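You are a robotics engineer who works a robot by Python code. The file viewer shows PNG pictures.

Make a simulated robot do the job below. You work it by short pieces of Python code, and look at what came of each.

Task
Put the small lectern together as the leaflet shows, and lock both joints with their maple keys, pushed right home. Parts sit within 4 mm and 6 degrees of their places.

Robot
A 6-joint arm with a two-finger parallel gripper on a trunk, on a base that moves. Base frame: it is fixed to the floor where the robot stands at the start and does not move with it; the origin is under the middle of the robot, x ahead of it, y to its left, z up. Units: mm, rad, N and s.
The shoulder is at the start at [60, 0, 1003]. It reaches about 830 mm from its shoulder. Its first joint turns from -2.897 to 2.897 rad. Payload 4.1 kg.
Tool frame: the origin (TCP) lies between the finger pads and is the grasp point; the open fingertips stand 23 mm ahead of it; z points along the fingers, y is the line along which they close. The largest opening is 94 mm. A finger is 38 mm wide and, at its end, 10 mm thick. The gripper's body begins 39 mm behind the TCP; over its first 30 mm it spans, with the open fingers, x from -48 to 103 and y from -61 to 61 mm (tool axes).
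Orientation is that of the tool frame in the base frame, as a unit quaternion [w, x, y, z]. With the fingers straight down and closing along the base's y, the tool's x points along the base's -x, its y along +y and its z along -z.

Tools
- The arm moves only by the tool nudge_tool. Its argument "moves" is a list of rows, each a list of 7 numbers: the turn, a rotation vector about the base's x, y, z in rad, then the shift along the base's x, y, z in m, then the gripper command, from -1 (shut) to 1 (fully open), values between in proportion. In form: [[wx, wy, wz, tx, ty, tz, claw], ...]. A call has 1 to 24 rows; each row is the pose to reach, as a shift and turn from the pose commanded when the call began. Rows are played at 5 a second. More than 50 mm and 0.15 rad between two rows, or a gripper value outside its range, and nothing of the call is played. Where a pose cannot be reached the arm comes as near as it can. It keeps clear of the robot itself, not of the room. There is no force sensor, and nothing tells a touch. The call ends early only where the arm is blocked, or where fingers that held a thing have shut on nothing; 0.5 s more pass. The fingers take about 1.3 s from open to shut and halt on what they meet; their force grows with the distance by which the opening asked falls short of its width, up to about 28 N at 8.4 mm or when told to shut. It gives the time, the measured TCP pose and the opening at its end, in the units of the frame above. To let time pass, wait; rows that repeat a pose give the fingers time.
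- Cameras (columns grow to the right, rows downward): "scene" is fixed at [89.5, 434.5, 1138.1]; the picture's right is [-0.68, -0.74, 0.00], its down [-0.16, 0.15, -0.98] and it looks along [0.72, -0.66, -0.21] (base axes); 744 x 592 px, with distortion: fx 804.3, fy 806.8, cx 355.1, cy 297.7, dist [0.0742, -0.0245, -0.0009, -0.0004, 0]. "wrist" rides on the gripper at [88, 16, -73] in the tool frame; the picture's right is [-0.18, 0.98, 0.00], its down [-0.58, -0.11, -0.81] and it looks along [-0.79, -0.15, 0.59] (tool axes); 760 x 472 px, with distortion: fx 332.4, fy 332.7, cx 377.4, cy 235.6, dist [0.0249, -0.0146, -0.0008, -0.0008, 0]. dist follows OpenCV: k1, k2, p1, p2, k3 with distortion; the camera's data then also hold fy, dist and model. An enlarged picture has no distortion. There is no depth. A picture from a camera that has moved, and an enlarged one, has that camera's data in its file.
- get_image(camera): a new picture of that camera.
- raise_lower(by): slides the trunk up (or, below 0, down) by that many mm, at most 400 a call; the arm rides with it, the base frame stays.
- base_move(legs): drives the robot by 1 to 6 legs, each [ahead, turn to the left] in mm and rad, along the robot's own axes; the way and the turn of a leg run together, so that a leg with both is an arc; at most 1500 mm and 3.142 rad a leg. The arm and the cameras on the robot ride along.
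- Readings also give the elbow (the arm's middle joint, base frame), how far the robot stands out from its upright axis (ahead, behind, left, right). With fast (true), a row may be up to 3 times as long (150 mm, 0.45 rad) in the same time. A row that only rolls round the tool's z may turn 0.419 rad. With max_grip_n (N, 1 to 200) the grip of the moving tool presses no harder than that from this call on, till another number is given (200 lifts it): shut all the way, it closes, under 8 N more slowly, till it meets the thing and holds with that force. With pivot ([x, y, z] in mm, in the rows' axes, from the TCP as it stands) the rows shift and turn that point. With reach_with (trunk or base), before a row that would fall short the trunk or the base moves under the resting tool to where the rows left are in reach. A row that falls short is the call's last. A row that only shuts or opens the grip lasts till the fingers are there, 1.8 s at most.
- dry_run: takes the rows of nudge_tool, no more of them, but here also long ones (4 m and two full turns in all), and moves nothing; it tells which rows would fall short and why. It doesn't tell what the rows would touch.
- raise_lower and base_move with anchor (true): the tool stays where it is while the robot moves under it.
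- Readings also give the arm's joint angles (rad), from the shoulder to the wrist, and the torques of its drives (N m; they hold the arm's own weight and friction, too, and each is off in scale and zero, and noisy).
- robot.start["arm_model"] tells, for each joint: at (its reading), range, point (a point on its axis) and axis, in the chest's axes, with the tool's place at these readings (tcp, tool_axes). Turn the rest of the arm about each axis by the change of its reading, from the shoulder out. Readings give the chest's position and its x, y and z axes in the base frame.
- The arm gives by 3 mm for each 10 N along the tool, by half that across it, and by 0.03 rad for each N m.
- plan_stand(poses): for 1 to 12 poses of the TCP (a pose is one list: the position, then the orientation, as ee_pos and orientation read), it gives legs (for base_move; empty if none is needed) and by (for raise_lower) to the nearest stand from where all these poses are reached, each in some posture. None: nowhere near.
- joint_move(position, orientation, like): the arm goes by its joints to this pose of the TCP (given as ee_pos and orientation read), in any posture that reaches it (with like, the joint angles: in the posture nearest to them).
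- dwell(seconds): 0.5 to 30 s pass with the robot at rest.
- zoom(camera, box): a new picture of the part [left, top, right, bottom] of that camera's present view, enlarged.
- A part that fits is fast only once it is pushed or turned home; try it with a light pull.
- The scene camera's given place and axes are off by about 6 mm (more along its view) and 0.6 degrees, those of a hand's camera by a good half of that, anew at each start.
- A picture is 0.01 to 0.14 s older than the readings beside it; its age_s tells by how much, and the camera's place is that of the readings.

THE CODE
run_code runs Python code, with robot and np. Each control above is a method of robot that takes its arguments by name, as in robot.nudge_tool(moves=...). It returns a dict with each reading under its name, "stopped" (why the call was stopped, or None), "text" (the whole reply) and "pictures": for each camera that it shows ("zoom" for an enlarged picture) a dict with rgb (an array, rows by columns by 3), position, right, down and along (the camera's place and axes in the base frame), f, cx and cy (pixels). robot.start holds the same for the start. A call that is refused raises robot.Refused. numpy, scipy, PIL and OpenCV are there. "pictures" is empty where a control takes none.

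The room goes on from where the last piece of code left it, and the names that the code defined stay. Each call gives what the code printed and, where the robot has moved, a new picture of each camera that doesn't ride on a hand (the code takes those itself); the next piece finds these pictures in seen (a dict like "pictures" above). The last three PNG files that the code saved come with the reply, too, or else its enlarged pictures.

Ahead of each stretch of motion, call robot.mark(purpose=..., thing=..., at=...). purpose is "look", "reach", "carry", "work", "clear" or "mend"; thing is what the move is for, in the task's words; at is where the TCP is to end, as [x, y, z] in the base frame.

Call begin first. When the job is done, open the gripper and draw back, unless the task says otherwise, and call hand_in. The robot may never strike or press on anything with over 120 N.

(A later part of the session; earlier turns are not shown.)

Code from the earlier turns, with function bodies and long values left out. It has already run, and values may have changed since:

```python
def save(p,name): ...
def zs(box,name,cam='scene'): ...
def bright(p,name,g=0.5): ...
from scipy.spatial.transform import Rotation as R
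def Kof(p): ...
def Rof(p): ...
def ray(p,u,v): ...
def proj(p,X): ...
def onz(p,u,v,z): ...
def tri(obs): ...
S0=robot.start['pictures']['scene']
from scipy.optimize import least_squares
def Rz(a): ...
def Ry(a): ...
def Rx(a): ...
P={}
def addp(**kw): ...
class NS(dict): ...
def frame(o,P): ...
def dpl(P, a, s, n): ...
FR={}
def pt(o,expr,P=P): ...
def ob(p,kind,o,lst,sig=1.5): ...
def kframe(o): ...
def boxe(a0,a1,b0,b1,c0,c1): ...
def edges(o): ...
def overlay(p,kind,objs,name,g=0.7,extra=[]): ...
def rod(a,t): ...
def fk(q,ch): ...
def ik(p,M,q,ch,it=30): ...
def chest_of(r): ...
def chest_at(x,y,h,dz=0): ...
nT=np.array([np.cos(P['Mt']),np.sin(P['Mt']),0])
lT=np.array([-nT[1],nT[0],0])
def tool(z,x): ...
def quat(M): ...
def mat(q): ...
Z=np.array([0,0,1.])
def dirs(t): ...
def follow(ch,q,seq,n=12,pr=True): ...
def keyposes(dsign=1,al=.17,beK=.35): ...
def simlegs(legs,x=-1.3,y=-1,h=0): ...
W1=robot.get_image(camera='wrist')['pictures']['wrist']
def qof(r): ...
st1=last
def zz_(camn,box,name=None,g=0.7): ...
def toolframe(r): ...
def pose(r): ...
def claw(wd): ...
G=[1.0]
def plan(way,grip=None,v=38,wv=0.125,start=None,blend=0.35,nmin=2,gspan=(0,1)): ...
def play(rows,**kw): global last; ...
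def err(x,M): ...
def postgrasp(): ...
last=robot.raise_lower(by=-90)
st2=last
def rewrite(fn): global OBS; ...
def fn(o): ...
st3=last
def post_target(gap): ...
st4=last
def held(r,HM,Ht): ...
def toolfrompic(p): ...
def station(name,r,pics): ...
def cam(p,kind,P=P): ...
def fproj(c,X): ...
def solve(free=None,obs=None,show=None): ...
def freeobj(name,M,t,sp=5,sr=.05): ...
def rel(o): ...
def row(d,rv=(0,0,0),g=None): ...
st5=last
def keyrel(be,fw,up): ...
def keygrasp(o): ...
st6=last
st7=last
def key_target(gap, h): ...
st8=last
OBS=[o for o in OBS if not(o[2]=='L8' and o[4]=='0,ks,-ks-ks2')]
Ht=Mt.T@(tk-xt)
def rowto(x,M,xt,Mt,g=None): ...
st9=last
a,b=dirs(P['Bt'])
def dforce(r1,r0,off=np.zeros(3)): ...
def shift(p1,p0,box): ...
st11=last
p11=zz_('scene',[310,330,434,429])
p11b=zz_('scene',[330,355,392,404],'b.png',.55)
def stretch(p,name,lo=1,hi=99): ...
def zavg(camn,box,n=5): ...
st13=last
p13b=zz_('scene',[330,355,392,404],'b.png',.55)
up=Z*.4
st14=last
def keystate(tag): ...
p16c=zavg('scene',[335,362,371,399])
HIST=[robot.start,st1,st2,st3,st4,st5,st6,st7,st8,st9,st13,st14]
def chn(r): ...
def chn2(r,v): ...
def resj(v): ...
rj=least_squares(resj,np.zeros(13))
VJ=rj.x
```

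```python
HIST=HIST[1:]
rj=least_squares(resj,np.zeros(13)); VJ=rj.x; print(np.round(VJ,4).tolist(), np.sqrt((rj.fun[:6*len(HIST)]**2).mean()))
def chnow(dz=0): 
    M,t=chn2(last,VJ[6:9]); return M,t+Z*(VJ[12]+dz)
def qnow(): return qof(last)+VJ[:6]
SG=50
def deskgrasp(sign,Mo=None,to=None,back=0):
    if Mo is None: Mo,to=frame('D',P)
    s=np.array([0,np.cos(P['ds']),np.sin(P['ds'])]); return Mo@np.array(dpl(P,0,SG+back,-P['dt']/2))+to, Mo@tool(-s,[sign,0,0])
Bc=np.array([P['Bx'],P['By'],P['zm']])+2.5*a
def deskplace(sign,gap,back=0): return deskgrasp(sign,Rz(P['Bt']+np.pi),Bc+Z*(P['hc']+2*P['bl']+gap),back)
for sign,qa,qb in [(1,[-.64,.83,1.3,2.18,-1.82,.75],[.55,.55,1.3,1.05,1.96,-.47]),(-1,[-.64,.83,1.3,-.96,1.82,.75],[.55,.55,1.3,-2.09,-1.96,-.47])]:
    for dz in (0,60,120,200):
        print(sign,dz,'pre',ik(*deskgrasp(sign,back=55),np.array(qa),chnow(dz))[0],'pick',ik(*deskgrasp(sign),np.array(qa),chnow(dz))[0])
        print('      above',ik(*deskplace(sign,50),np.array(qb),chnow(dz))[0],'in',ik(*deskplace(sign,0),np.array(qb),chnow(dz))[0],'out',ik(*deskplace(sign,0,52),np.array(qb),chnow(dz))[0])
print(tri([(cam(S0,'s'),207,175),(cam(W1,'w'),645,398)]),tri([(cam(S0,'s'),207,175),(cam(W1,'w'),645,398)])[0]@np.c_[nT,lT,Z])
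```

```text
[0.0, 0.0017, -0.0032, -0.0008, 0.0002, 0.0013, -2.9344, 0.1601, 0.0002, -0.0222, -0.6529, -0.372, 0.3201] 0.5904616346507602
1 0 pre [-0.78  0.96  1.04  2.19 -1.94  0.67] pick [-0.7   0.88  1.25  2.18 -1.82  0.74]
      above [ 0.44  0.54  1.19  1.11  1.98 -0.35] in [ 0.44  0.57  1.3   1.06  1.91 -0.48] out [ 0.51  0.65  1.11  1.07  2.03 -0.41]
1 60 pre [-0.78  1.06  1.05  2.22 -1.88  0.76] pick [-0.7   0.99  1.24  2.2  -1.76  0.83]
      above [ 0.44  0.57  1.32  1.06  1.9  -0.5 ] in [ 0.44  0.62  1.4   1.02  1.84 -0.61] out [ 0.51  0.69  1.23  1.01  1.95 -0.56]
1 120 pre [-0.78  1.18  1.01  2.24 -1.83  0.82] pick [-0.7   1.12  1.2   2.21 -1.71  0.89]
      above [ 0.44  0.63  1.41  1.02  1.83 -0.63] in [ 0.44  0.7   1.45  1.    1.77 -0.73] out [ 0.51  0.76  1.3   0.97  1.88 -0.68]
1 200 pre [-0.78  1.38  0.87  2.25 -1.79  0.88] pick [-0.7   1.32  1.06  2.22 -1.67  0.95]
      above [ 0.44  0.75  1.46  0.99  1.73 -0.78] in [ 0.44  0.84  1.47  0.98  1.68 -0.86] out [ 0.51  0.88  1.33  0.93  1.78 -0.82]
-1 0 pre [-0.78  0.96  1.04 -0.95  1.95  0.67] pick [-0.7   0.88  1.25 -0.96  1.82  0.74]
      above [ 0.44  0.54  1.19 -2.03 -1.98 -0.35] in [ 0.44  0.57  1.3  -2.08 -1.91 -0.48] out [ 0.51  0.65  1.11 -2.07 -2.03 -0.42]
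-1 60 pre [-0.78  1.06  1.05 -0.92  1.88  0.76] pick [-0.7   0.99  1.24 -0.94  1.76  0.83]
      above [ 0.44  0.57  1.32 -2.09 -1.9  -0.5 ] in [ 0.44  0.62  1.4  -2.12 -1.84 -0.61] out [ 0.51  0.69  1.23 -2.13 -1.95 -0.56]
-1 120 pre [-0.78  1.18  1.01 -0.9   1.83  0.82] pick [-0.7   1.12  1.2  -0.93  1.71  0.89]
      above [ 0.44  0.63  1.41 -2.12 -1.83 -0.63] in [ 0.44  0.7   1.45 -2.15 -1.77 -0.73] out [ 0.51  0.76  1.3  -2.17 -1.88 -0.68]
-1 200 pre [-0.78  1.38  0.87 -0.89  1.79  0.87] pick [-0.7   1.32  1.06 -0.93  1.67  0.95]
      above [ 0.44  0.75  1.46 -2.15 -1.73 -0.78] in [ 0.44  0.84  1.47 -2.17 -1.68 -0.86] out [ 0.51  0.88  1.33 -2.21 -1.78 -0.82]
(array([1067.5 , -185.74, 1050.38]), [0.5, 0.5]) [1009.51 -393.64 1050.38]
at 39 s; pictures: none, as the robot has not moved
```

```python
def boxpts(a0,a1,b0,b1,c0,c1,st=9):
    g=np.stack(np.meshgrid(*[np.linspace(u,v,max(2,int(abs(v-u)/st)+2)) for u,v in((a0,a1),(b0,b1),(c0,c1))]),-1).reshape(-1,3)
    lo=np.minimum([a0,b0,c0],[a1,b1,c1]);hi=np.maximum([a0,b0,c0],[a1,b1,c1]); return g[(np.isclose(g,lo)|np.isclose(g,hi)).any(1)]
def grippts(wd):
    h=wd/2; return np.vstack([boxpts(-19,19,h,h+10,5,23,5),boxpts(-19,19,-h-10,-h,5,23,5),boxpts(-19,19,h,h+14,-39,5,5),boxpts(-19,19,-h-14,-h,-39,5,5),boxpts(-48,30,-54,54,-85,-39),boxpts(68,108,-4,36,-97,-57),boxpts(30,88,0,20,-105,-75),boxpts(-45,45,-45,45,-220,-85,15)])
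def sdbox(X,M,t,lo,hi):
    Y=(X-t)@M; d=np.maximum(np.array(lo)-Y,Y-np.array(hi)); return (np.linalg.norm(np.maximum(d,0),axis=1)+np.minimum(d.max(1),0)).min()
def deskboxes(M,t):
    p=NS(P); Mp=M@Rx(p.ds); tp=t+M@[0,0,p.dz]
    return {'dcollar':(M,t,[-27,-23,0],[27,23,55]),'dplate':(Mp,tp,[-100,-69,-5.5],[100,69,0]),'dledge':(Mp,tp,[-100,-69,0],[100,-62,10]),'dwedge':(Mp,tp,[-27,-22,-20],[27,18,0])}
def world(desk='mat'):
    MB=Rz(P['Bt']); Wd={'plate':(MB,Bc,[-85,-60,0],[85,60,22]),'collar':(MB,Bc,[-27,-23,0],[27,23,60]),'post':(MB,Bc,[-18,-16,0],[18,16,160]),'tenon':(MB,Bc,[-12,-11,0],[12,11,193]),'mat':(np.eye(3),Z*P['zm'],[500,-1500,-50],[1500,500,0])}
    ML=Rz(P['Mt'])@Ry(np.arctan2(113,267)); Wd['leaflet']=(ML,nT*895+Z*783,[0,-430,0],[10,30,292])
    if desk=='mat': Wd.update(deskboxes(*frame('D',P)))
    if desk=='on': Wd.update(deskboxes(Rz(P['Bt']+np.pi),Bc+Z*160))
    return Wd
def clear(path,pts,Wd):
    out={}
    for i,(x,M) in enumerate(path):
        X=pts@M.T+x
        for k,v in Wd.items():
            d=sdbox(X,*v)
            if k not in out or d<out[k][0]: out[k]=(round(float(d),1),i)
    return out
x,M=pose(last); chU=chnow(80)
qpre=ik(*deskgrasp(1,back=60),np.array([-.64,.83,1.3,2.18,-1.82,.75]),chU)[0]
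for lift in (20,60):
  qa=ik(x-30*a+Z*lift,M,qnow(),chnow())[0]
  for up_ in (0,40,80):
    xe,Me=deskgrasp(1,back=60); qe=ik(xe+Z*up_,Me,qpre,chU)[0]
    path=[fk(qa+(qe-qa)*s,chU)[:2] for s in np.linspace(0,1,31)]
    print(lift,up_,qa,qe,clear(path,grippts(40),world()))
for xx,MM in path[::3]: print(xx,MM[:,2],MM[:,0])
```

```text
20 0 [ 0.07 -0.04  2.3   0.13  0.46 -0.25] [-0.78  1.1   1.02  2.23 -1.88  0.78] {'plate': (113.3, 0), 'collar': (86.5, 2), 'post': (-5.3, 3), 'tenon': (-10.6, 3), 'mat': (63.8, 30), 'leaflet': (52.5, 18), 'dcollar': (46.2, 28), 'dplate': (-2.7, 28), 'dledge': (95.4, 24), 'dwedge': (36.4, 27)}
20 40 [ 0.07 -0.04  2.3   0.13  0.46 -0.25] [-0.78  1.03  1.03  2.21 -1.91  0.72] {'plate': (113.3, 0), 'collar': (88.5, 2), 'post': (-4.9, 3), 'tenon': (-10.5, 3), 'mat': (103.8, 30), 'leaflet': (65.5, 18), 'dcollar': (75.9, 28), 'dplate': (25.6, 29), 'dledge': (103.0, 0), 'dwedge': (64.2, 28)}
20 80 [ 0.07 -0.04  2.3   0.13  0.46 -0.25] [-0.78  0.97  1.02  2.19 -1.96  0.66] {'plate': (113.3, 0), 'collar': (90.7, 2), 'post': (-1.1, 3), 'tenon': (-11.0, 3), 'mat': (134.7, 0), 'leaflet': (77.9, 17), 'dcollar': (110.4, 29), 'dplate': (62.0, 30), 'dledge': (103.0, 0), 'dwedge': (96.8, 28)}
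60 0 [ 0.07 -0.11  2.24  0.1   0.6  -0.22] [-0.78  1.1   1.02  2.23 -1.88  0.78] {'plate': (153.1, 0), 'collar': (125.3, 2), 'post': (30.6, 3), 'tenon': (0.6, 3), 'mat': (63.8, 30), 'leaflet': (53.2, 19), 'dcollar': (48.9, 28), 'dplate': (-1.3, 28), 'dledge': (104.3, 25), 'dwedge': (42.0, 27)}
60 40 [ 0.07 -0.11  2.24  0.1   0.6  -0.22] [-0.78  1.03  1.03  2.21 -1.91  0.72] {'plate': (153.1, 0), 'collar': (126.7, 1), 'post': (33.8, 2), 'tenon': (1.2, 3), 'mat': (103.8, 30), 'leaflet': (67.7, 19), 'dcollar': (78.7, 28), 'dplate': (26.9, 29), 'dledge': (128.6, 26), 'dwedge': (66.9, 28)}
60 80 [ 0.07 -0.11  2.24  0.1   0.6  -0.22] [-0.78  0.97  1.02  2.19 -1.96  0.66] {'plate': (153.1, 0), 'collar': (127.7, 1), 'post': (35.3, 2), 'tenon': (4.7, 3), 'mat': (143.8, 30), 'leaflet': (81.4, 18), 'dcollar': (111.7, 29), 'dplate': (62.0, 30), 'dledge': (137.0, 0), 'dwedge': (99.6, 28)}
[ 705.65 -192.23  996.9 ] [ 0.4   0.08 -0.91] [-0.89 -0.18 -0.41]
[ 777.63 -141.54 1025.81] [ 0.62  0.19 -0.76] [-0.78  0.05 -0.62]
[ 837.31  -98.85 1058.36] [ 0.79  0.22 -0.57] [-0.61  0.33 -0.72]
[ 882.71  -66.19 1087.18] [ 0.91  0.17 -0.38] [-0.4   0.59 -0.7 ]
[ 912.59  -42.77 1105.76] [ 0.97  0.04 -0.23] [-0.17  0.8  -0.57]
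[ 926.    -25.52 1109.88] [ 0.98 -0.14 -0.14] [ 0.07  0.92 -0.39]
[ 922.17  -10.23 1098.42] [ 0.93 -0.34 -0.12] [ 0.31  0.93 -0.2 ]
[ 900.71    7.18 1073.59] [ 0.83 -0.54 -0.16] [ 0.54  0.84 -0.04]
[ 862.02   29.52 1040.33] [ 0.67 -0.7  -0.23] [0.73 0.68 0.05]
[ 807.9    57.68 1005.18] [ 0.47 -0.83 -0.31] [0.88 0.48 0.06]
[741.93  90.59 974.74] [ 0.25 -0.91 -0.34] [0.97 0.26 0.  ]
at 39 s; pictures: none, as the robot has not moved
```

```python
def slerp(M0,M1,s): return R.from_rotvec(R.from_matrix(M1@M0.T).as_rotvec()*s).as_matrix()@M0
x,M=pose(last); xp,Mp=deskgrasp(-1,back=54); xq=deskgrasp(-1,back=66)[0]
way=[(x-28*a+Z*30,M),(x-28*a+Z*95+b*35,slerp(M,Mp,.15)),(xq+Z*42,slerp(M,Mp,.88)),(xp,Mp)]
G[0]=claw(36); rows,ab=plan(way,grip=claw(36)); G[0]=-1
print(len(rows),clear(ab,grippts(36),world()))
q=qnow()
for xx,MM in ab: q,e=ik(xx,MM,q,chnow()); print(xx,q)
print(robot.dry_run(moves=rows)['text'])
```

```text
13 {'plate': (26.2, 0), 'collar': (17.3, 0), 'post': (24.7, 0), 'tenon': (30.8, 0), 'mat': (48.2, 0), 'leaflet': (124.9, 12), 'dcollar': (61.1, 8), 'dplate': (19.3, 12), 'dledge': (60.6, 0), 'dwedge': (44.4, 7)}
[ 722.7  -188.91  870.44] [ 0.06  0.03  2.25  0.13  0.45 -0.25]
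[ 706.3  -185.09  899.68] [ 0.03 -0.07  2.26  0.01  0.54 -0.11]
[ 702.98 -167.8   932.18] [-0.08 -0.12  2.19 -0.21  0.69  0.13]
[ 703.27 -143.71  950.11] [-0.21 -0.1   2.12 -0.38  0.82  0.34]
[ 708.19 -110.94  949.49] [-0.35 -0.01  2.04 -0.53  0.94  0.53]
[713.38 -77.66 947.77] [-0.46  0.1   1.94 -0.62  1.08  0.66]
[718.56 -44.38 946.04] [-0.55  0.23  1.82 -0.69  1.23  0.73]
[723.75 -11.1  944.32] [-0.63  0.36  1.67 -0.73  1.38  0.76]
[728.94  22.18 942.59] [-0.69  0.5   1.51 -0.77  1.54  0.76]
[734.13  55.46 940.87] [-0.74  0.65  1.31 -0.81  1.7   0.73]
[739.23  87.52 938.15] [-0.78  0.82  1.09 -0.87  1.87  0.66]
[742.25  89.4  910.69] [-0.78  0.92  1.04 -0.92  1.93  0.66]
[743.4   85.14 892.71] [-0.78  0.96  1.04 -0.95  1.94  0.67]
every row is in reach
at 39 s; pictures: scene
```

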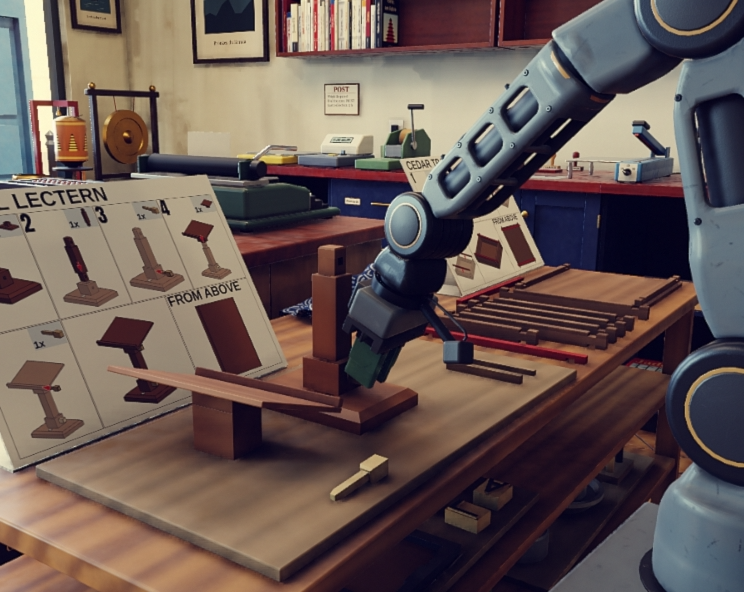

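```python
robot.mark(purpose='clear',thing='maple key for the lower joint',at=way[0][0].tolist())
play([row(-a*1.2),row(-a*1.2,g=claw(36))]); st17=last
p17b=keystate('released')
p17=zz_('scene',[298,340,422,439]); p17t=zz_('scene',[285,232,385,312]); W17=robot.get_image(camera='wrist')['pictures']['wrist']; W17k=zz_('wrist',[310,120,490,245])
rows,ab=plan(way,grip=claw(36),v=34)
robot.mark(purpose='reach',thing='lectern desk',at=deskgrasp(-1)[0].tolist())
play(rows); err(xp,Mp); st18=last
W18=robot.get_image(camera='wrist')['pictures']['wrist']; station('T18',st18,[W18]); overlay(W18,'w','D','a.png',.8); bright(W17k,'c.png',.55)
```

```text
2 rows; stopped: None | t 39.8 pos [736.5, -186.3, 858.0] q [0.211, -0.099, 0.972, 0.023] w 35.8 
  J [0.061, 0.096, 0.0, 2.222, 0.154, 0.407, -0.267] tau [-1.91, -9.58, 0.89, -7.48, 0.18, -0.34, 0.09] chest [269.1, -230.0, 913.7]
released collar [-15.06  -2.28   0.82] finger [-33.   -40.     0.71] key [11.69  4.23  0.74] out mm 3.241856382200212 base [-4.28 -1.09  1.  ] F [-1.27  0.23  1.41]
14 rows; stopped: None | t 43.0 pos [744.1, 85.5, 893.7] q [0.073, -0.105, 0.81, -0.573] w 35.8 
  J [-0.777, 0.97, 0.0, 1.031, -0.949, 1.953, 0.67] tau [-1.93, -20.76, 0.99, -7.35, -0.48, 0.8, 0.03] chest [269.2, -229.8, 913.7]
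  off by [0.7  0.36 0.99] rot [-0.0059, 0.0006, -0.0076]
at 43 s; pictures: scene, b.png, a.png, c.png
```

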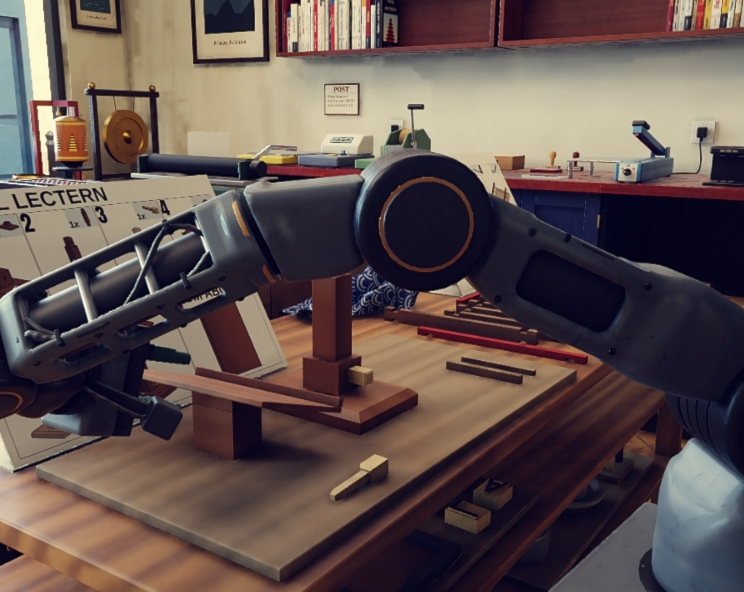

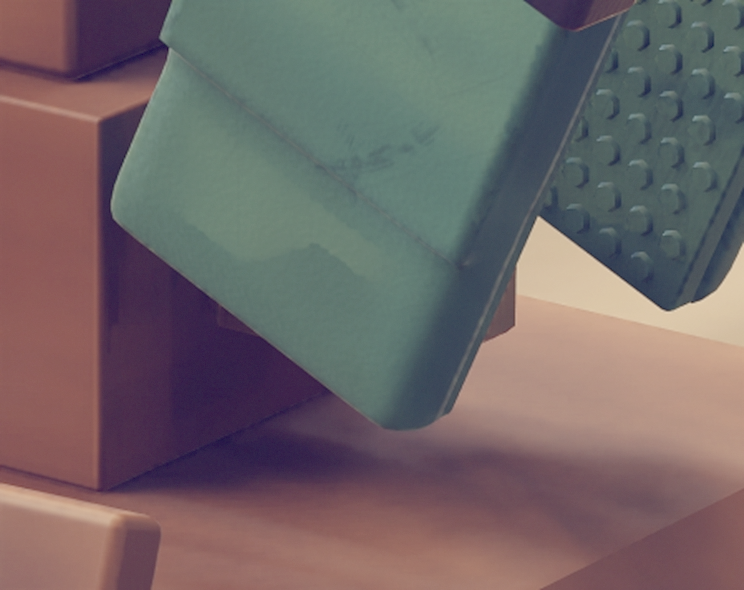

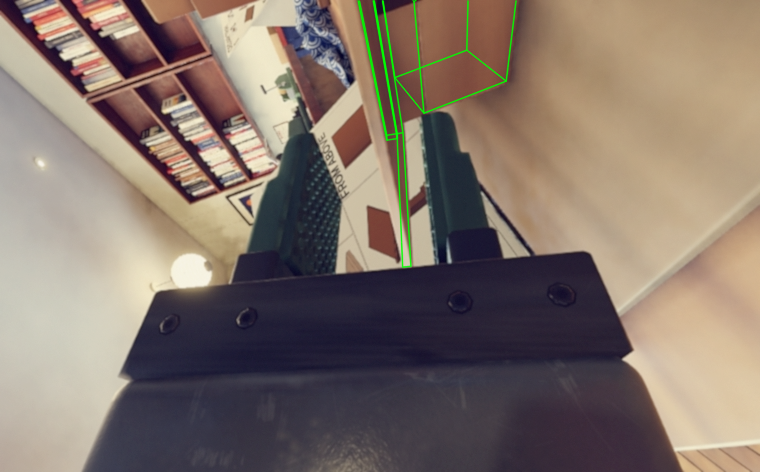

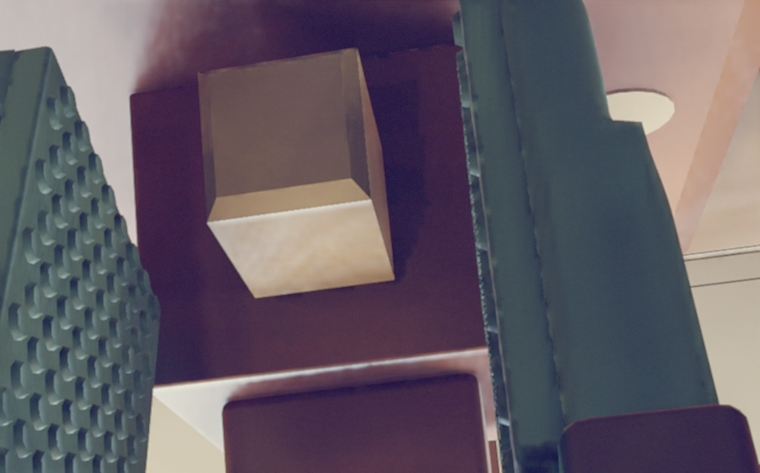

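```python
W18d=zz_('wrist',[300,0,560,280],'a.png',.7); W18d['st']='T18'
p18=zz_('scene',[298,340,422,439],'b.png',.6)
bright(p17t,'c.png',.6)
```

```text
at 43 s; pictures: a.png, b.png, c.png
```

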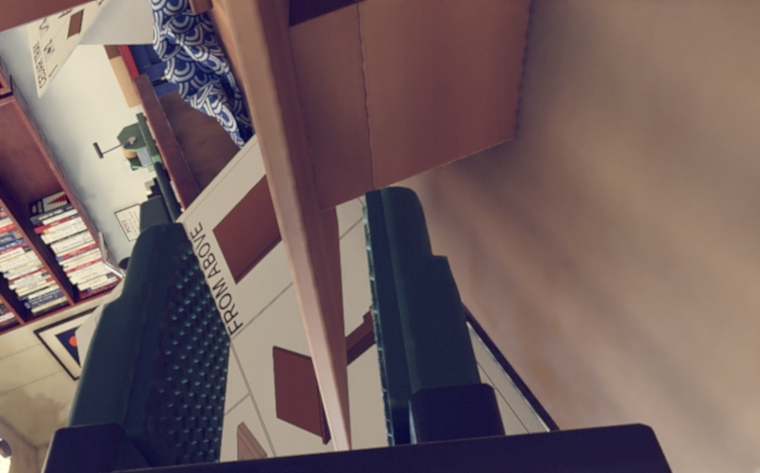

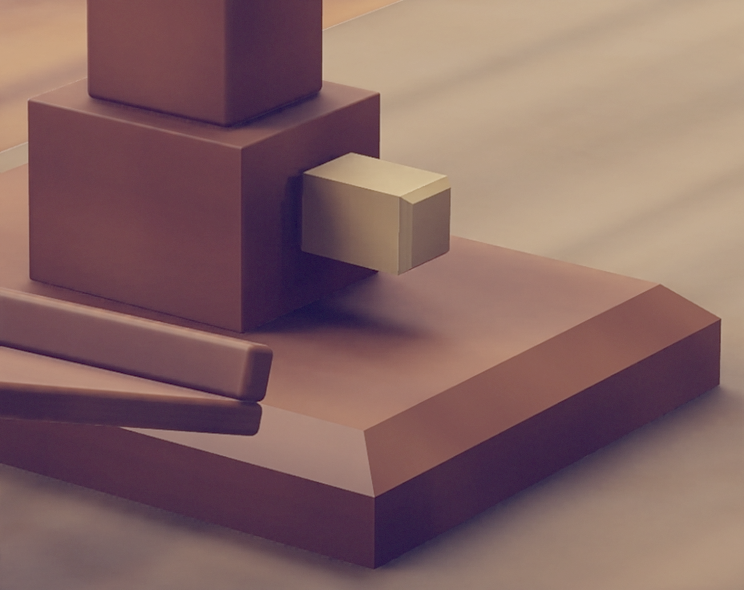

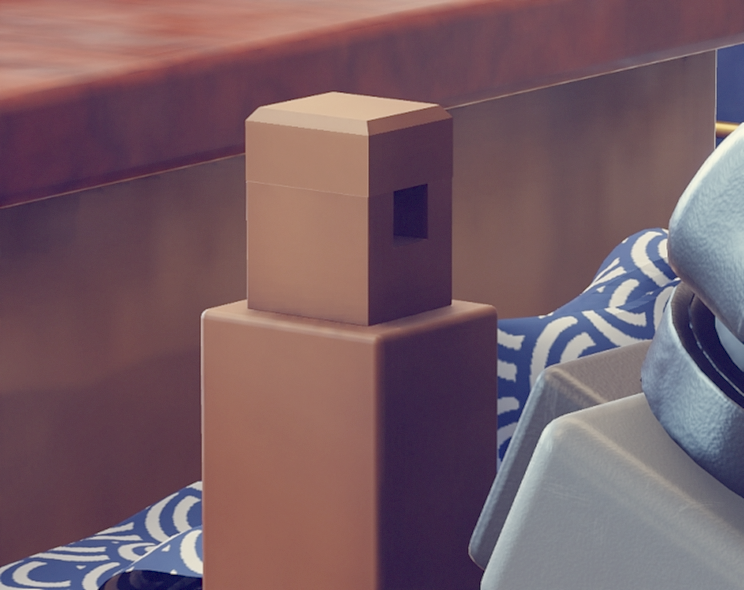

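```python
station('T17',st17,[W17,W17k])
addp(Cx=P['Bx']+2.5,Cy=P['By']+.5,Ct=P['Bt'],ua=(0,.7),ub=(0,.7),g1=(0,3),g1b=(0,.3),g1z=(0,.3),g1p=(0,.01),g1t=(0,.01))
ob(p18,'s','C',[('-ca,cb,hc',241,148),('ca,cb,hc',28,100),('-ca,-cb,hc',380,93),('-ca,cb,h2',242,332),('ca,cb,h2',30,280),('-pa,pb,0',374,568),('-pa,pb,h1',374,497),('-pa+ci,pb-ci,h2',364,431),('-pa,-pb,0',720,386),('-pa,-pb,h1',722,318),('-pa+ci,-pb+ci,h2',661,284)])
ob(W17k,'w','C',[('-ca,-cb,h2',130,94),('-ca,cb,hc',488,348)],2)
FR['L1']=lambda P:(Rz(P['Ct']+P['g1t'])@Ry(P['g1p']),frame('C',P)[1]+Rz(P['Ct'])@[-P['ca']-P['g1'],P['g1b'],P['hh']+P['g1z']])
ob(p18,'s','L1',[('-kc,kw,kh',303,172),('-kc,kw,-kh',303,251),('-kc,-kw,kh',352,152),('-kl+kc,kw,kh',399,197),('-kl+kc,kw,-kh',399,276),('-kl+kc,-kw,kh',446,176),('-kl,kw-kci,kh-kci',412,204),('-kl,-kw+kci,kh-kci',450,188),('-kl,-kw+kci,-kh+kci',450,252)])
ob(W17k,'w','L1',[('-kl+kc,-kw,kh',207,222),('-kl+kc,kw,kh',371,200),('-kc,kw,kh',395,280),('-kc,-kw,kh',255,298),('-kl+kc,-kw,-kh',197,72),('-kl+kc,kw,-kh',358,48)])
FR['U']=lambda P:(Rz(P['Ct']),frame('C',P)[1]+Rz(P['Ct'])@[P['ua'],P['ub'],P['hc']+2*P['bl']])
ob(p17t,'s','U',[('tw,th,0',248,308),('-tw,th,0',368,326),('-tw,-th,0',452,304),('tw,th,tl-tch',245,121),('-tw,th,tl-tch',368,135),('-tw,-th,tl-tch',454,118),('-tw,phs,ph+phs',393,191),('-tw,-phs,ph+phs',428,183),('-tw,-phs,ph-phs',428,238)])
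ob(W18d,'w','D',[('da,db,0',516,139),('(da,db,0),(da,db,50)',336,205),('(da,db,0),(-da,db,0)',532,0),('-da,db,dh',358,2),('(-da,db,0),(-da,db,50)',291,27),('(da,db,dh),(-da,db,dh)',373,185),('dpl(dW,dHi,0),dpl(0,dHi,0)',335,447),('dpl(dW,dHi,0),dpl(0,dHi,0)',223,0)],2)
solve(show=['C','D','d','u','g1','T18','zm','t','p','b'])
Bc=frame('C',P)[1]
```

```text
zm=793±0.3; pa=84.88±0.2; pb=59.58±0.1; bl=49.81±0.1; bw=17.59±0.1; bh=31.74±0.2; tw=11.95±0.08; tl=32.15±0.2; tch=2±0.01; ph=16.09±0.2; phs=4.487±0.08; Dx=768.9±0.6; Dy=-9.819±0.4; Dt=0.2653±0.004; da=26.95±0.2; db=22.64±0.3; dh=50.1±0.3; dW=99.84±0.4; dHi=68.86±0.6; dLo=68.96±0.8; dz=66.86±0.3; ds=0.3459±0.003; dt=5.401±0.4; th=10.85±0.1; tl2=0.1005±0.3; tw2=0.12±0.3; th2=0.3657±0.4; ph2=0.03248±0.3; T18_0=0.02559±0.5; T18_1=-0.7635±0.6; T18_2=0.544±0.4; T18_3=-0.001099±0.002; T18_4=-0.0002546±0.002; T18_5=-0.0001968±0.002; Cx=793.2±0.4; Cy=-175.1±0.3; Ct=0.1962±0.002; ua=0.1699±0.5; ub=-0.8823±0.6; g1=1.637±0.3; g1b=0.601±0.3; g1z=-0.02831±0.2; g1p=-0.01446±0.005; g1t=0.0001453±0.006
rms 1.0196180916280961
  big s B ca,-cb,hc (184, 52) [-4.01 -1.39]
  big s K 0,kw-kci,-kh+kci (423, 314) [3.53 2.27]
  big w C -ca,-cb,h2 (130, 94) [-5.05  0.93]
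  big w C -ca,cb,hc (488, 348) [37.73 -5.22]
at 43 s; pictures: none, as the robot has not moved
```

```python
OBS=[o for o in OBS if not(o[0] is W17k and o[4]=='-ca,cb,hc')]
ob(W17k,'w','C',[('(-ca,cb,hc),(-ca,-cb,hc)',488,348),('(-ca,cb,hc),(-ca,-cb,hc)',156,387),('(-ca,-cb,h2),(-ca,-cb,hc)',139,250),('(-ca,-cb,hc),(ca,-cb,hc)',222,452)],1.5)
solve(show=['C','D','d','u','g1','T18','T17','zm','k'])
Bc=frame('C',P)[1]
p18c=zavg('scene',[335,358,377,399]); stretch(p18c,'a.png',1,95)
p18c['rgb']=p18c['rgb'].astype(np.uint8)
overlay(p18c,'s',[('B',frame('C',P)),('L',FR['L1'](P))],'b.png',.5)
p18d=zavg('scene',[335,362,371,399]); stretch(p18d,'c.png',1,90)
```

```text
zm=793±0.3; Dx=768.9±0.6; Dy=-9.778±0.4; Dt=0.2654±0.004; da=26.94±0.2; db=22.64±0.3; dh=50.08±0.3; dW=99.81±0.4; dHi=68.87±0.6; dLo=68.98±0.8; dz=66.83±0.3; ds=0.3459±0.003; dt=5.401±0.4; kw=8.012±0.05; kh=7.992±0.04; kl=27.78±0.2; kc=2.409±0.1; kci=1.588±0.07; ks=4.087±0.08; kL=48.25±0.2; ktl=6.047±0.1; kts=2.735±0.06; ks2=-0.07706±0.1; T18_0=-0.001645±0.5; T18_1=-0.7722±0.6; T18_2=0.5216±0.4; T18_3=-0.001089±0.002; T18_4=-0.0002259±0.002; T18_5=-0.0002087±0.002; T17_0=1.36±0.6; T17_1=-0.6029±0.3; T17_2=0.4204±0.2; T17_3=-0.000624±0.002; T17_4=0.0002559±0.002; T17_5=-0.0007347±0.002; Cx=793±0.4; Cy=-175±0.3; Ct=0.1967±0.002; ua=0.2241±0.5; ub=-0.9248±0.6; g1=1.077±0.3; g1b=-0.1541±0.2; g1z=-0.186±0.2; g1p=-0.01591±0.005; g1t=0.002416±0.005
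rms 0.6399290152484555
  big s B ca,-cb,hc (184, 52) [-3.5  -1.48]
  big s K 0,kw-kci,-kh+kci (423, 314) [3.52 2.27]
at 43 s; pictures: a.png, b.png, c.png
```

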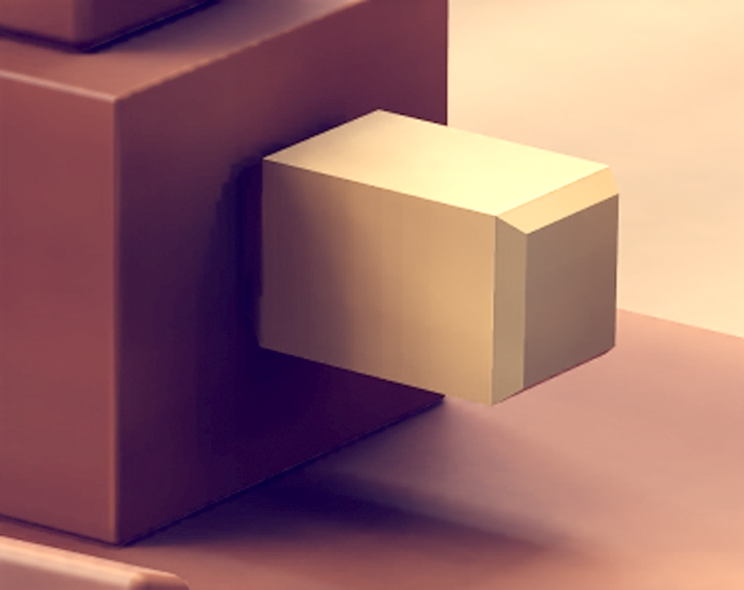

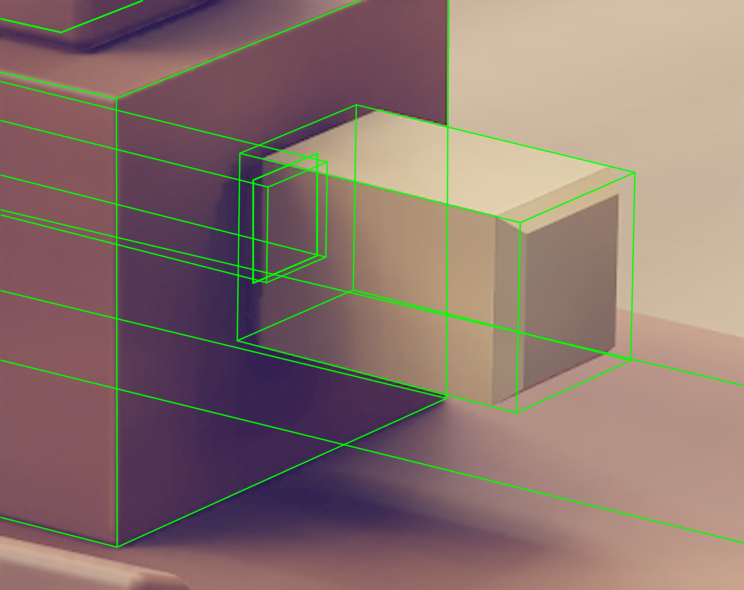

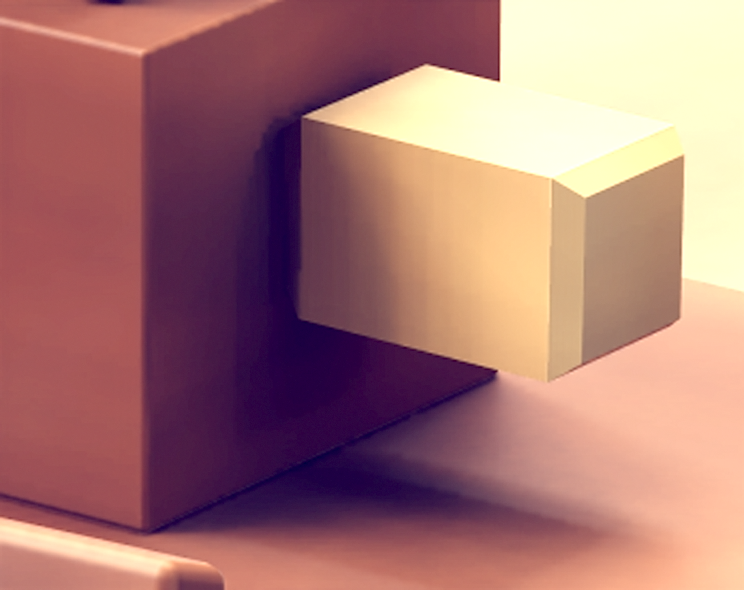

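```python
pKc=zavg('scene',[350,450,396,488]); stretch(pKc,'a.png',0.5,99.5)
pKt=zavg('scene',[324,468,370,506]); stretch(pKt,'b.png',0.5,99.5)
bright(p13b,'c.png',.45)
```

```text
at 43 s; pictures: a.png, b.png, c.png
```

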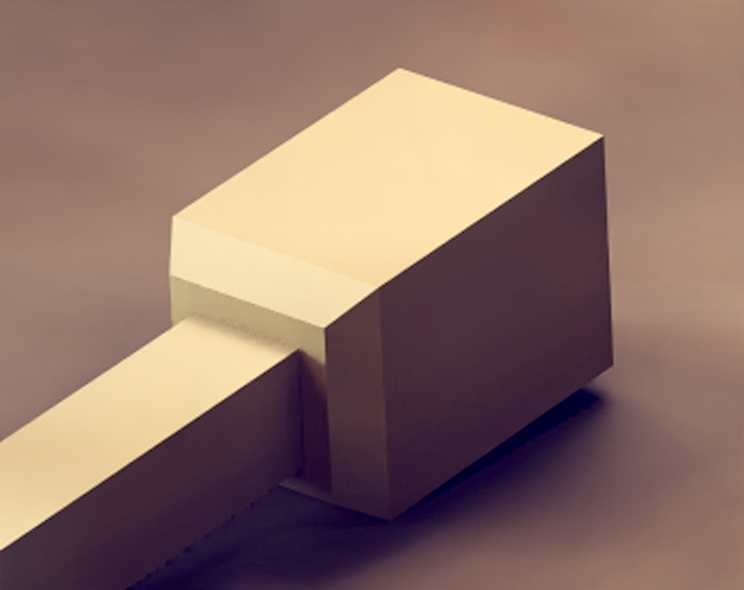

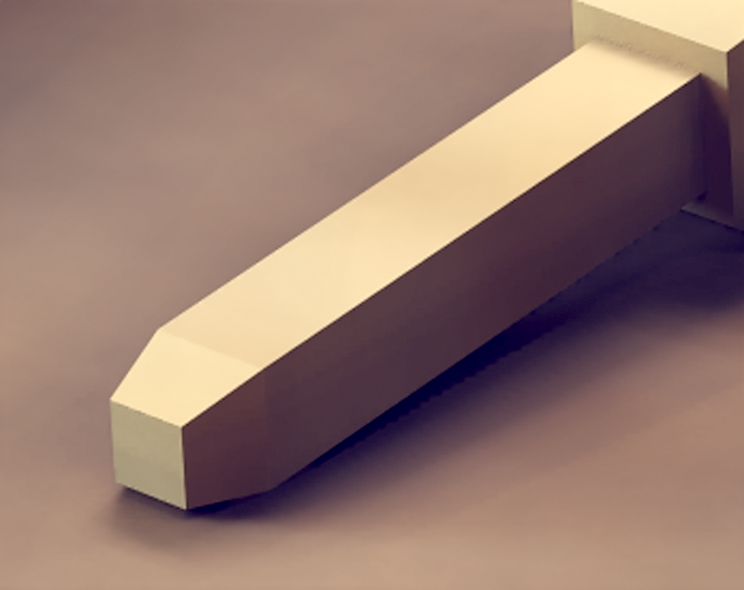

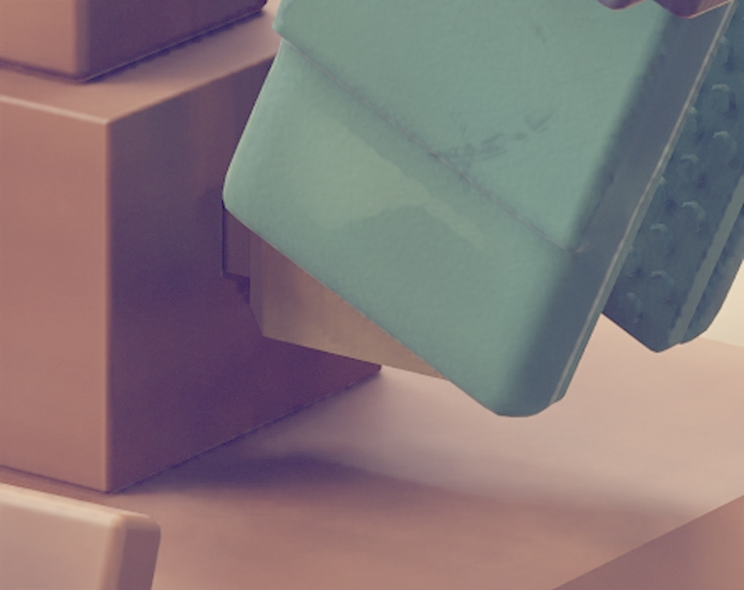

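```python
addp(kr=(2,2),kri=(1.3,1))
def fn(o):
    e=o[4]
    if o[2] in('K','L','L8','L1'):
        e=e.replace('-kl+kc','-kl+kr')
        if e.startswith('-kl,'): e=e.replace('kci','kri')
    return e
rewrite(fn)
ob(pKc,'s','K',[('-kl+kr,-kw,kh',399,68),('-kl+kr,kw,kh',604,135),('-kl+kr,kw,-kh',613,364),('-kc,kw,-kh',389,519),('-kc,kw,kh',380,288),('-kc,-kw,kh',173,217),('0,-kw+kci,kh-kci',170,274),('0,kw-kci,kh-kci',325,328),('0,kw-kci,-kh+kci',332,501),('0,ks,ks+ks2',299,349),('0,-ks,ks+ks2',196,313)],2)
ob(pKt,'s','K',[('kL,-kts,kts',110,402),('kL,kts,kts',182,428),('kL,kts,-kts',187,509),('kL,-kts,-kts',115,482),('kL-ktl,-ks,ks+ks2',158,330),('kL-ktl,ks,-ks-ks2',272,488),('kL-ktl,ks,ks+ks2',266,368)],2)
ob(p18c,'s','L1',[('-kc,kw,kh',263,158),('-kc,kw,-kh',260,346),('-kc,-kw,kh',379,110),('-kl+kr,kw,kh',496,216),('-kl+kr,kw,-kh',492,405),('-kl+kr,-kw,kh',609,166),('-kl,kw-kri,kh-kri',526,233),('-kl,-kw+kri,kh-kri',619,194),('-kl,-kw+kri,-kh+kri',615,346),('-kl,kw-kri,-kh+kri',523,388)],2)
ob(p18c,'s','C',[('-ca,cb,hc',117,100),('-ca,cb,h2',118,546),('-ca,-cb,h2',446,397)],2)
solve(show=['C','D','u','g1','zm','k','ca','hs'])
Bc=frame('C',P)[1]
```

```text
zm=793±0.3; ca=26.68±0.09; hs=4.393±0.06; Dx=768.8±0.6; Dy=-9.763±0.4; Dt=0.2657±0.004; kw=8.01±0.03; kh=7.973±0.03; kl=27.99±0.1; kc=3.009±0.1; kci=2.011±0.06; ks=4.071±0.05; kL=47.93±0.1; ktl=6.129±0.09; kts=2.71±0.04; ks2=-0.0914±0.07; Cx=792.9±0.4; Cy=-175±0.2; Ct=0.1971±0.002; ua=0.2497±0.5; ub=-0.9029±0.6; g1=0.4186±0.2; g1b=-0.1405±0.2; g1z=-0.1583±0.1; g1p=-0.01627±0.004; g1t=0.003279±0.005; kr=1.978±0.1; kri=1.495±0.05
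rms 0.5706732353224047
  big s B ca,-cb,hc (184, 52) [-3.6 -1.4]
at 43 s; pictures: none, as the robot has not moved
```

```python
xg,Mg=deskgrasp(-1); Mn,xn=FR['T18'](P)
rows,ab=plan([(deskgrasp(-1,back=35)[0],Mg),(xg,Mg)],v=18,start=(xn,Mn))
print(clear(ab,grippts(36),world()),clear(ab[-1:],grippts(5.5),world()))
rows.append(rows[-1][:6]+[-1.0])
play(rows); err(xg,Mg); st19=last
W19=robot.get_image(camera='wrist')['pictures']['wrist']; W19d=zz_('wrist',[330,0,640,270],'b.png',.6); station('T19',st19,[W19,W19d]); overlay(W19,'w','D','a.png',.8)
p19=zz_('scene',[95,350,355,470]); overlay(p19,'s','D','c.png',.6)
```

```text
{'plate': (142.0, 3), 'collar': (164.1, 3), 'post': (166.2, 3), 'tenon': (171.2, 3), 'mat': (43.7, 3), 'leaflet': (115.1, 3), 'dcollar': (9.5, 3), 'dplate': (14.4, 0), 'dledge': (89.2, 3), 'dwedge': (9.0, 3)} {'plate': (141.3, 0), 'collar': (166.3, 0), 'post': (171.3, 0), 'tenon': (176.3, 0), 'mat': (43.7, 0), 'leaflet': (115.1, 0), 'dcollar': (10.0, 0), 'dplate': (-0.1, 0), 'dledge': (89.0, 0), 'dwedge': (9.0, 0)}
5 rows; stopped: None | t 45.0 pos [754.7, 35.9, 872.5] q [0.076, -0.11, 0.812, -0.568] w 5.8 
  J [-0.709, 0.881, 0.0, 1.257, -0.956, 1.813, 0.744] tau [-1.73, -18.82, 1.07, -7.22, -0.55, 1.0, -0.02] chest [269.1, -229.9, 913.7]
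  off by [-1.52 -0.61 -1.72] rot [0.0039, 0.0026, 0.0025]
at 45 s; pictures: scene, b.png, a.png, c.png
```

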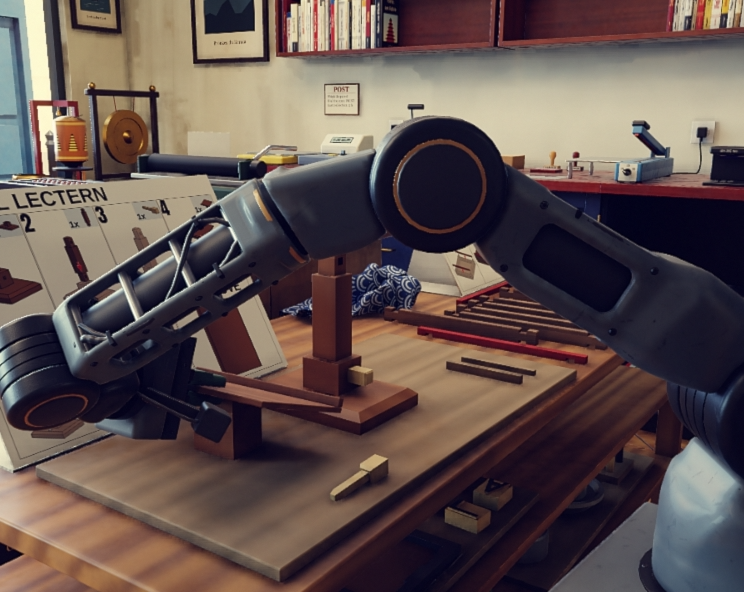

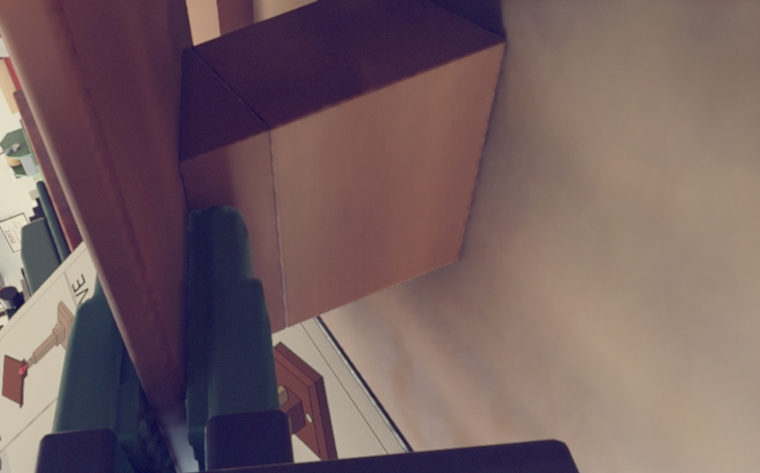

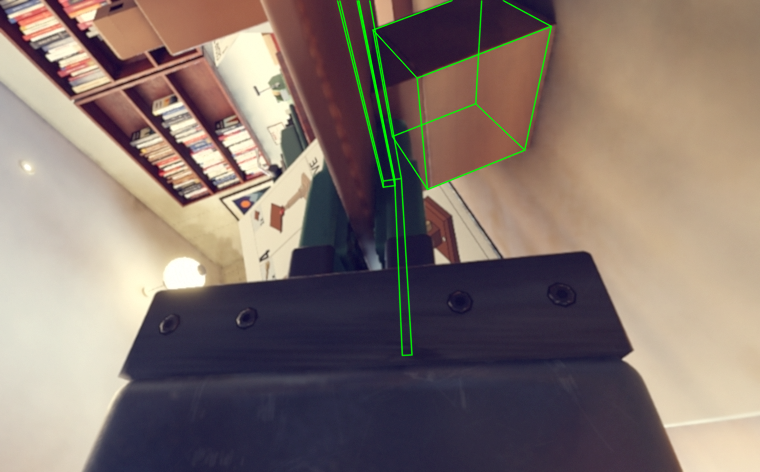

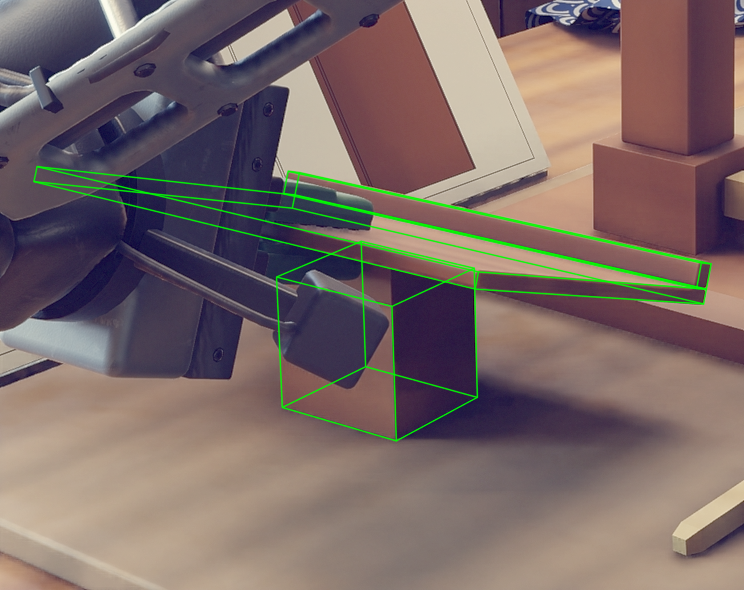

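```python
ob(W19d,'w','D',[('-da,db,0',506,39),('da,db,0',459,262),('-da,db,dh',271,129),('da,db,dh',287,327),('-da,-db,dh',193,46),('(-da,db,0),(-da,-db,0)',432,0)])
fr=[k for k in P if k.startswith(('T19','D','da','db','dh'))]; solve(free=fr,obs=[o for o in OBS if o[2]=='D'],show=['T19','D','d'])
Mt,xt=FR['T19'](P); Md,td=frame('D',P); HM=Mt.T@Md; Ht=Mt.T@(td-xt); print(Ht)
def desk_target(gap):
    Mu,tu=FR['U'](P); Mo=Mu@Rz(np.pi); co=tu+Z*gap; M=Mo@HM.T; return co-M@Ht,M
dp=np.vstack([boxpts(*np.array([v[2],v[3]]).T.ravel(),12)@v[0].T+v[1] for v in deskboxes(HM,Ht).values()])
for dz in (60,100,140):
    ch=chnow(dz)
    for h in (205,225):
        def f(v):
            x,M=fk(np.array([-.15,v[0],v[1],-1.5,0,v[2]]),ch)[:2]; Mo=M@HM; return [Mo[2,0]*300,Mo[2,1]*300,(x+M@Ht)[2]-P['zm']-h]
        v=least_squares(f,[0,2,0]).x; x,M=fk(np.array([-.15,v[0],v[1],-1.5,0,v[2]]),ch)[:2]; print(dz,h,v,(x+M@Ht)@np.c_[nT,lT,Z])
    print('  end',ik(*desk_target(45),np.array([.55,.55,1.3,-2.09,-1.96,-.47]),ch)[0])
```

```text
Dx=768.8±0.2; Dy=-9.701±0.2; Dt=0.2656±0.002; da=27.1±0.2; db=22.57±0.2; dh=49.96±0.2; T19_0=0.61±0.4; T19_1=-0.4339±0.4; T19_2=1.847±0.3; T19_3=-0.001028±0.002; T19_4=-0.00036±0.002; T19_5=-0.0001005±0.002
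rms 0.5978298710958551
[-0.65 60.22 71.98]
60 205 [ 0.55  1.37 -0.07] [1011.82 -228.53  997.99]
60 225 [ 0.44  1.48 -0.07] [ 983.18 -230.62 1017.99]
  end [ 0.43  0.59  1.31 -2.09 -1.9  -0.51]
100 205 [ 0.73  1.18 -0.07] [1054.06 -225.46  997.99]
100 225 [ 0.65  1.27 -0.07] [1034.9  -226.85 1017.99]
  end [ 0.43  0.62  1.37 -2.12 -1.85 -0.6 ]
140 205 [ 0.89  1.03 -0.07] [1083.86 -223.29  997.99]
140 225 [ 0.82  1.1  -0.07] [1070.2  -224.28 1017.99]
  end [ 0.43  0.67  1.42 -2.14 -1.8  -0.68]
at 45 s; pictures: none, as the robot has not moved
```

```python
from scipy.interpolate import CubicSpline, PchipInterpolator
def carry(xs,Ms,ch,nmid=815,hmid=225,gapA=66,gapB=43,N=23):
    qa=ik(xs,Ms,np.array([-.7,.88,1.25,-.96,1.82,.74]),ch)[0]
    qb=ik(*desk_target(gapA),np.array([.55,.55,1.3,-2.09,-1.96,-.47]),ch)[0]
    def f(v):
        x,M=fk(np.array([-.15,v[0],v[1],v[3],0,v[2]]),ch)[:2]; Mo=M@HM; o=x+M@Ht; return [Mo[2,0]*300,o@nT-nmid,o[2]-P['zm']-hmid,(v[3]-(qa[3]+qb[3])/2)*100]
    v=least_squares(f,[0,2,0,-1.5]).x; qm=np.array([-.15,v[0],v[1],v[3],0,v[2]])
    # wrist joints linear in s; arm joints solved so that the desk follows a smooth curve
    oa=xs+Ms@Ht; xm,Mm=fk(qm,ch)[:2]; om=xm+Mm@Ht; ob_=FR['U'](P)[1]+Z*gapA
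    cw=CubicSpline([0,.5,1],[qa[3:],qm[3:],qb[3:]]); cxy=CubicSpline([0,.5,1],[oa[:2],om[:2],ob_[:2]]); cz=PchipInterpolator([0,.25,.5,.8,1],[oa[2],oa[2]+.66*(om[2]-oa[2]),om[2],om[2]+6,ob_[2]])
    S=np.linspace(0,1,201); q=qa.copy(); Q=[]
    for s in S:
        q[3:]=cw(s); o=np.r_[cxy(s),cz(s)]
        for _ in range(4):
            x,M,ax,ps=fk(q,ch); e=o-(x+M@Ht); q[:3]+=np.linalg.solve(np.cross(ax[:3],x+M@Ht-ps[:3]).T,e)
        Q.append(q.copy())
    Q=np.array(Q); F=[fk(q,ch)[:2] for q in Q]
    arc=np.r_[0,np.cumsum([np.linalg.norm(R.from_matrix(F[i+1][1]@F[i][1].T).as_rotvec()) for i in range(200)])]
    st=np.ones(N); st[0]=st[-1]=.6; A=np.cumsum(st)/st.sum()*arc[-1]
    Qr=np.array([[np.interp(t,arc,Q[:,j]) for j in range(6)] for t in A]); ab=[fk(q,ch)[:2] for q in Qr]+[desk_target(gapB)]
    return Qr,ab,arc[-1]/st.sum()
Qr,ab,stp=carry(xt+60*Z,Mt,chnow(60)); print(stp)
for q,(x,M) in zip(Qr,ab): print(q,(x+M@Ht)@np.c_[nT,lT,Z],(M@HM)[2,:2])
print('desk',clear(ab,dp,world(None))); print('hand',clear(ab,grippts(6),world(None)))
```

```text
0.1409499400850749
[-0.7   0.81  1.33 -0.99  1.74  0.7 ] [ 757.25 -165.32  864.7 ] [-0.01  0.03]
[-0.69  0.69  1.44 -1.03  1.6   0.63] [ 766.14 -171.13  883.75] [-0.01  0.09]
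[-0.67  0.58  1.54 -1.07  1.47  0.56] [ 774.47 -177.11  902.17] [-0.01  0.13]
[-0.64  0.47  1.64 -1.11  1.33  0.49] [ 782.24 -183.31  919.8 ] [0.   0.16]
[-0.61  0.37  1.72 -1.16  1.19  0.42] [ 789.41 -189.76  936.42] [0.02 0.19]
[-0.57  0.27  1.8  -1.2   1.04  0.35] [ 795.94 -196.5   951.72] [0.04 0.19]
[-0.52  0.19  1.87 -1.25  0.88  0.28] [ 801.71 -203.56  965.38] [0.05 0.19]
[-0.46  0.11  1.94 -1.3   0.71  0.21] [ 806.62 -210.95  979.03] [0.06 0.18]
[-0.39  0.05  1.99 -1.36  0.54  0.14] [ 810.53 -218.68  992.56] [0.06 0.15]
[-0.32 -0.01  2.03 -1.41  0.36  0.07] [ 813.32 -226.75 1004.7 ] [0.04 0.13]
[-0.23 -0.04  2.05 -1.47  0.17  0.  ] [ 814.84 -235.18 1013.88] [0.02 0.1 ]
[-0.14 -0.06  2.07 -1.53 -0.02 -0.06] [ 814.93 -243.98 1018.23] [-0.    0.09]
[-0.04 -0.06  2.06 -1.59 -0.23 -0.12] [ 813.47 -253.07 1020.08] [-0.03  0.08]
[ 0.06 -0.04  2.05 -1.65 -0.43 -0.18] [ 810.39 -262.33 1021.61] [-0.05  0.07]
[ 0.15 -0.01  2.01 -1.71 -0.64 -0.24] [ 805.74 -271.58 1022.77] [-0.06  0.07]
[ 0.23  0.04  1.95 -1.76 -0.84 -0.28] [ 799.71 -280.61 1023.54] [-0.07  0.07]
[ 0.3   0.1   1.88 -1.82 -1.03 -0.32] [ 792.57 -289.28 1023.93] [-0.06  0.06]
[ 0.36  0.18  1.79 -1.87 -1.22 -0.36] [ 784.64 -297.46 1023.93] [-0.06  0.05]
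[ 0.4   0.26  1.69 -1.92 -1.39 -0.39] [ 776.16 -305.15 1023.36] [-0.04  0.04]
[ 0.42  0.35  1.58 -1.97 -1.55 -0.41] [ 767.28 -312.38 1022.36] [-0.03  0.03]
[ 0.43  0.43  1.47 -2.01 -1.7  -0.43] [ 758.08 -319.23 1021.08] [-0.02  0.02]
[ 0.44  0.52  1.35 -2.05 -1.84 -0.45] [ 748.6  -325.76 1019.62] [-0.01  0.01]
[ 0.43  0.57  1.27 -2.07 -1.93 -0.46] [ 742.79 -329.56 1018.69] [-0.  0.]
desk {'plate': (90.2, 0), 'collar': (81.5, 1), 'post': (9.5, 4), 'tenon': (7.1, 4), 'mat': (70.7, 0), 'leaflet': (56.4, 3)}
hand {'plate': (170.1, 0), 'collar': (179.9, 1), 'post': (104.8, 23), 'tenon': (73.5, 23), 'mat': (118.4, 0), 'leaflet': (146.7, 0)}
at 45 s; pictures: none, as the robot has not moved
```

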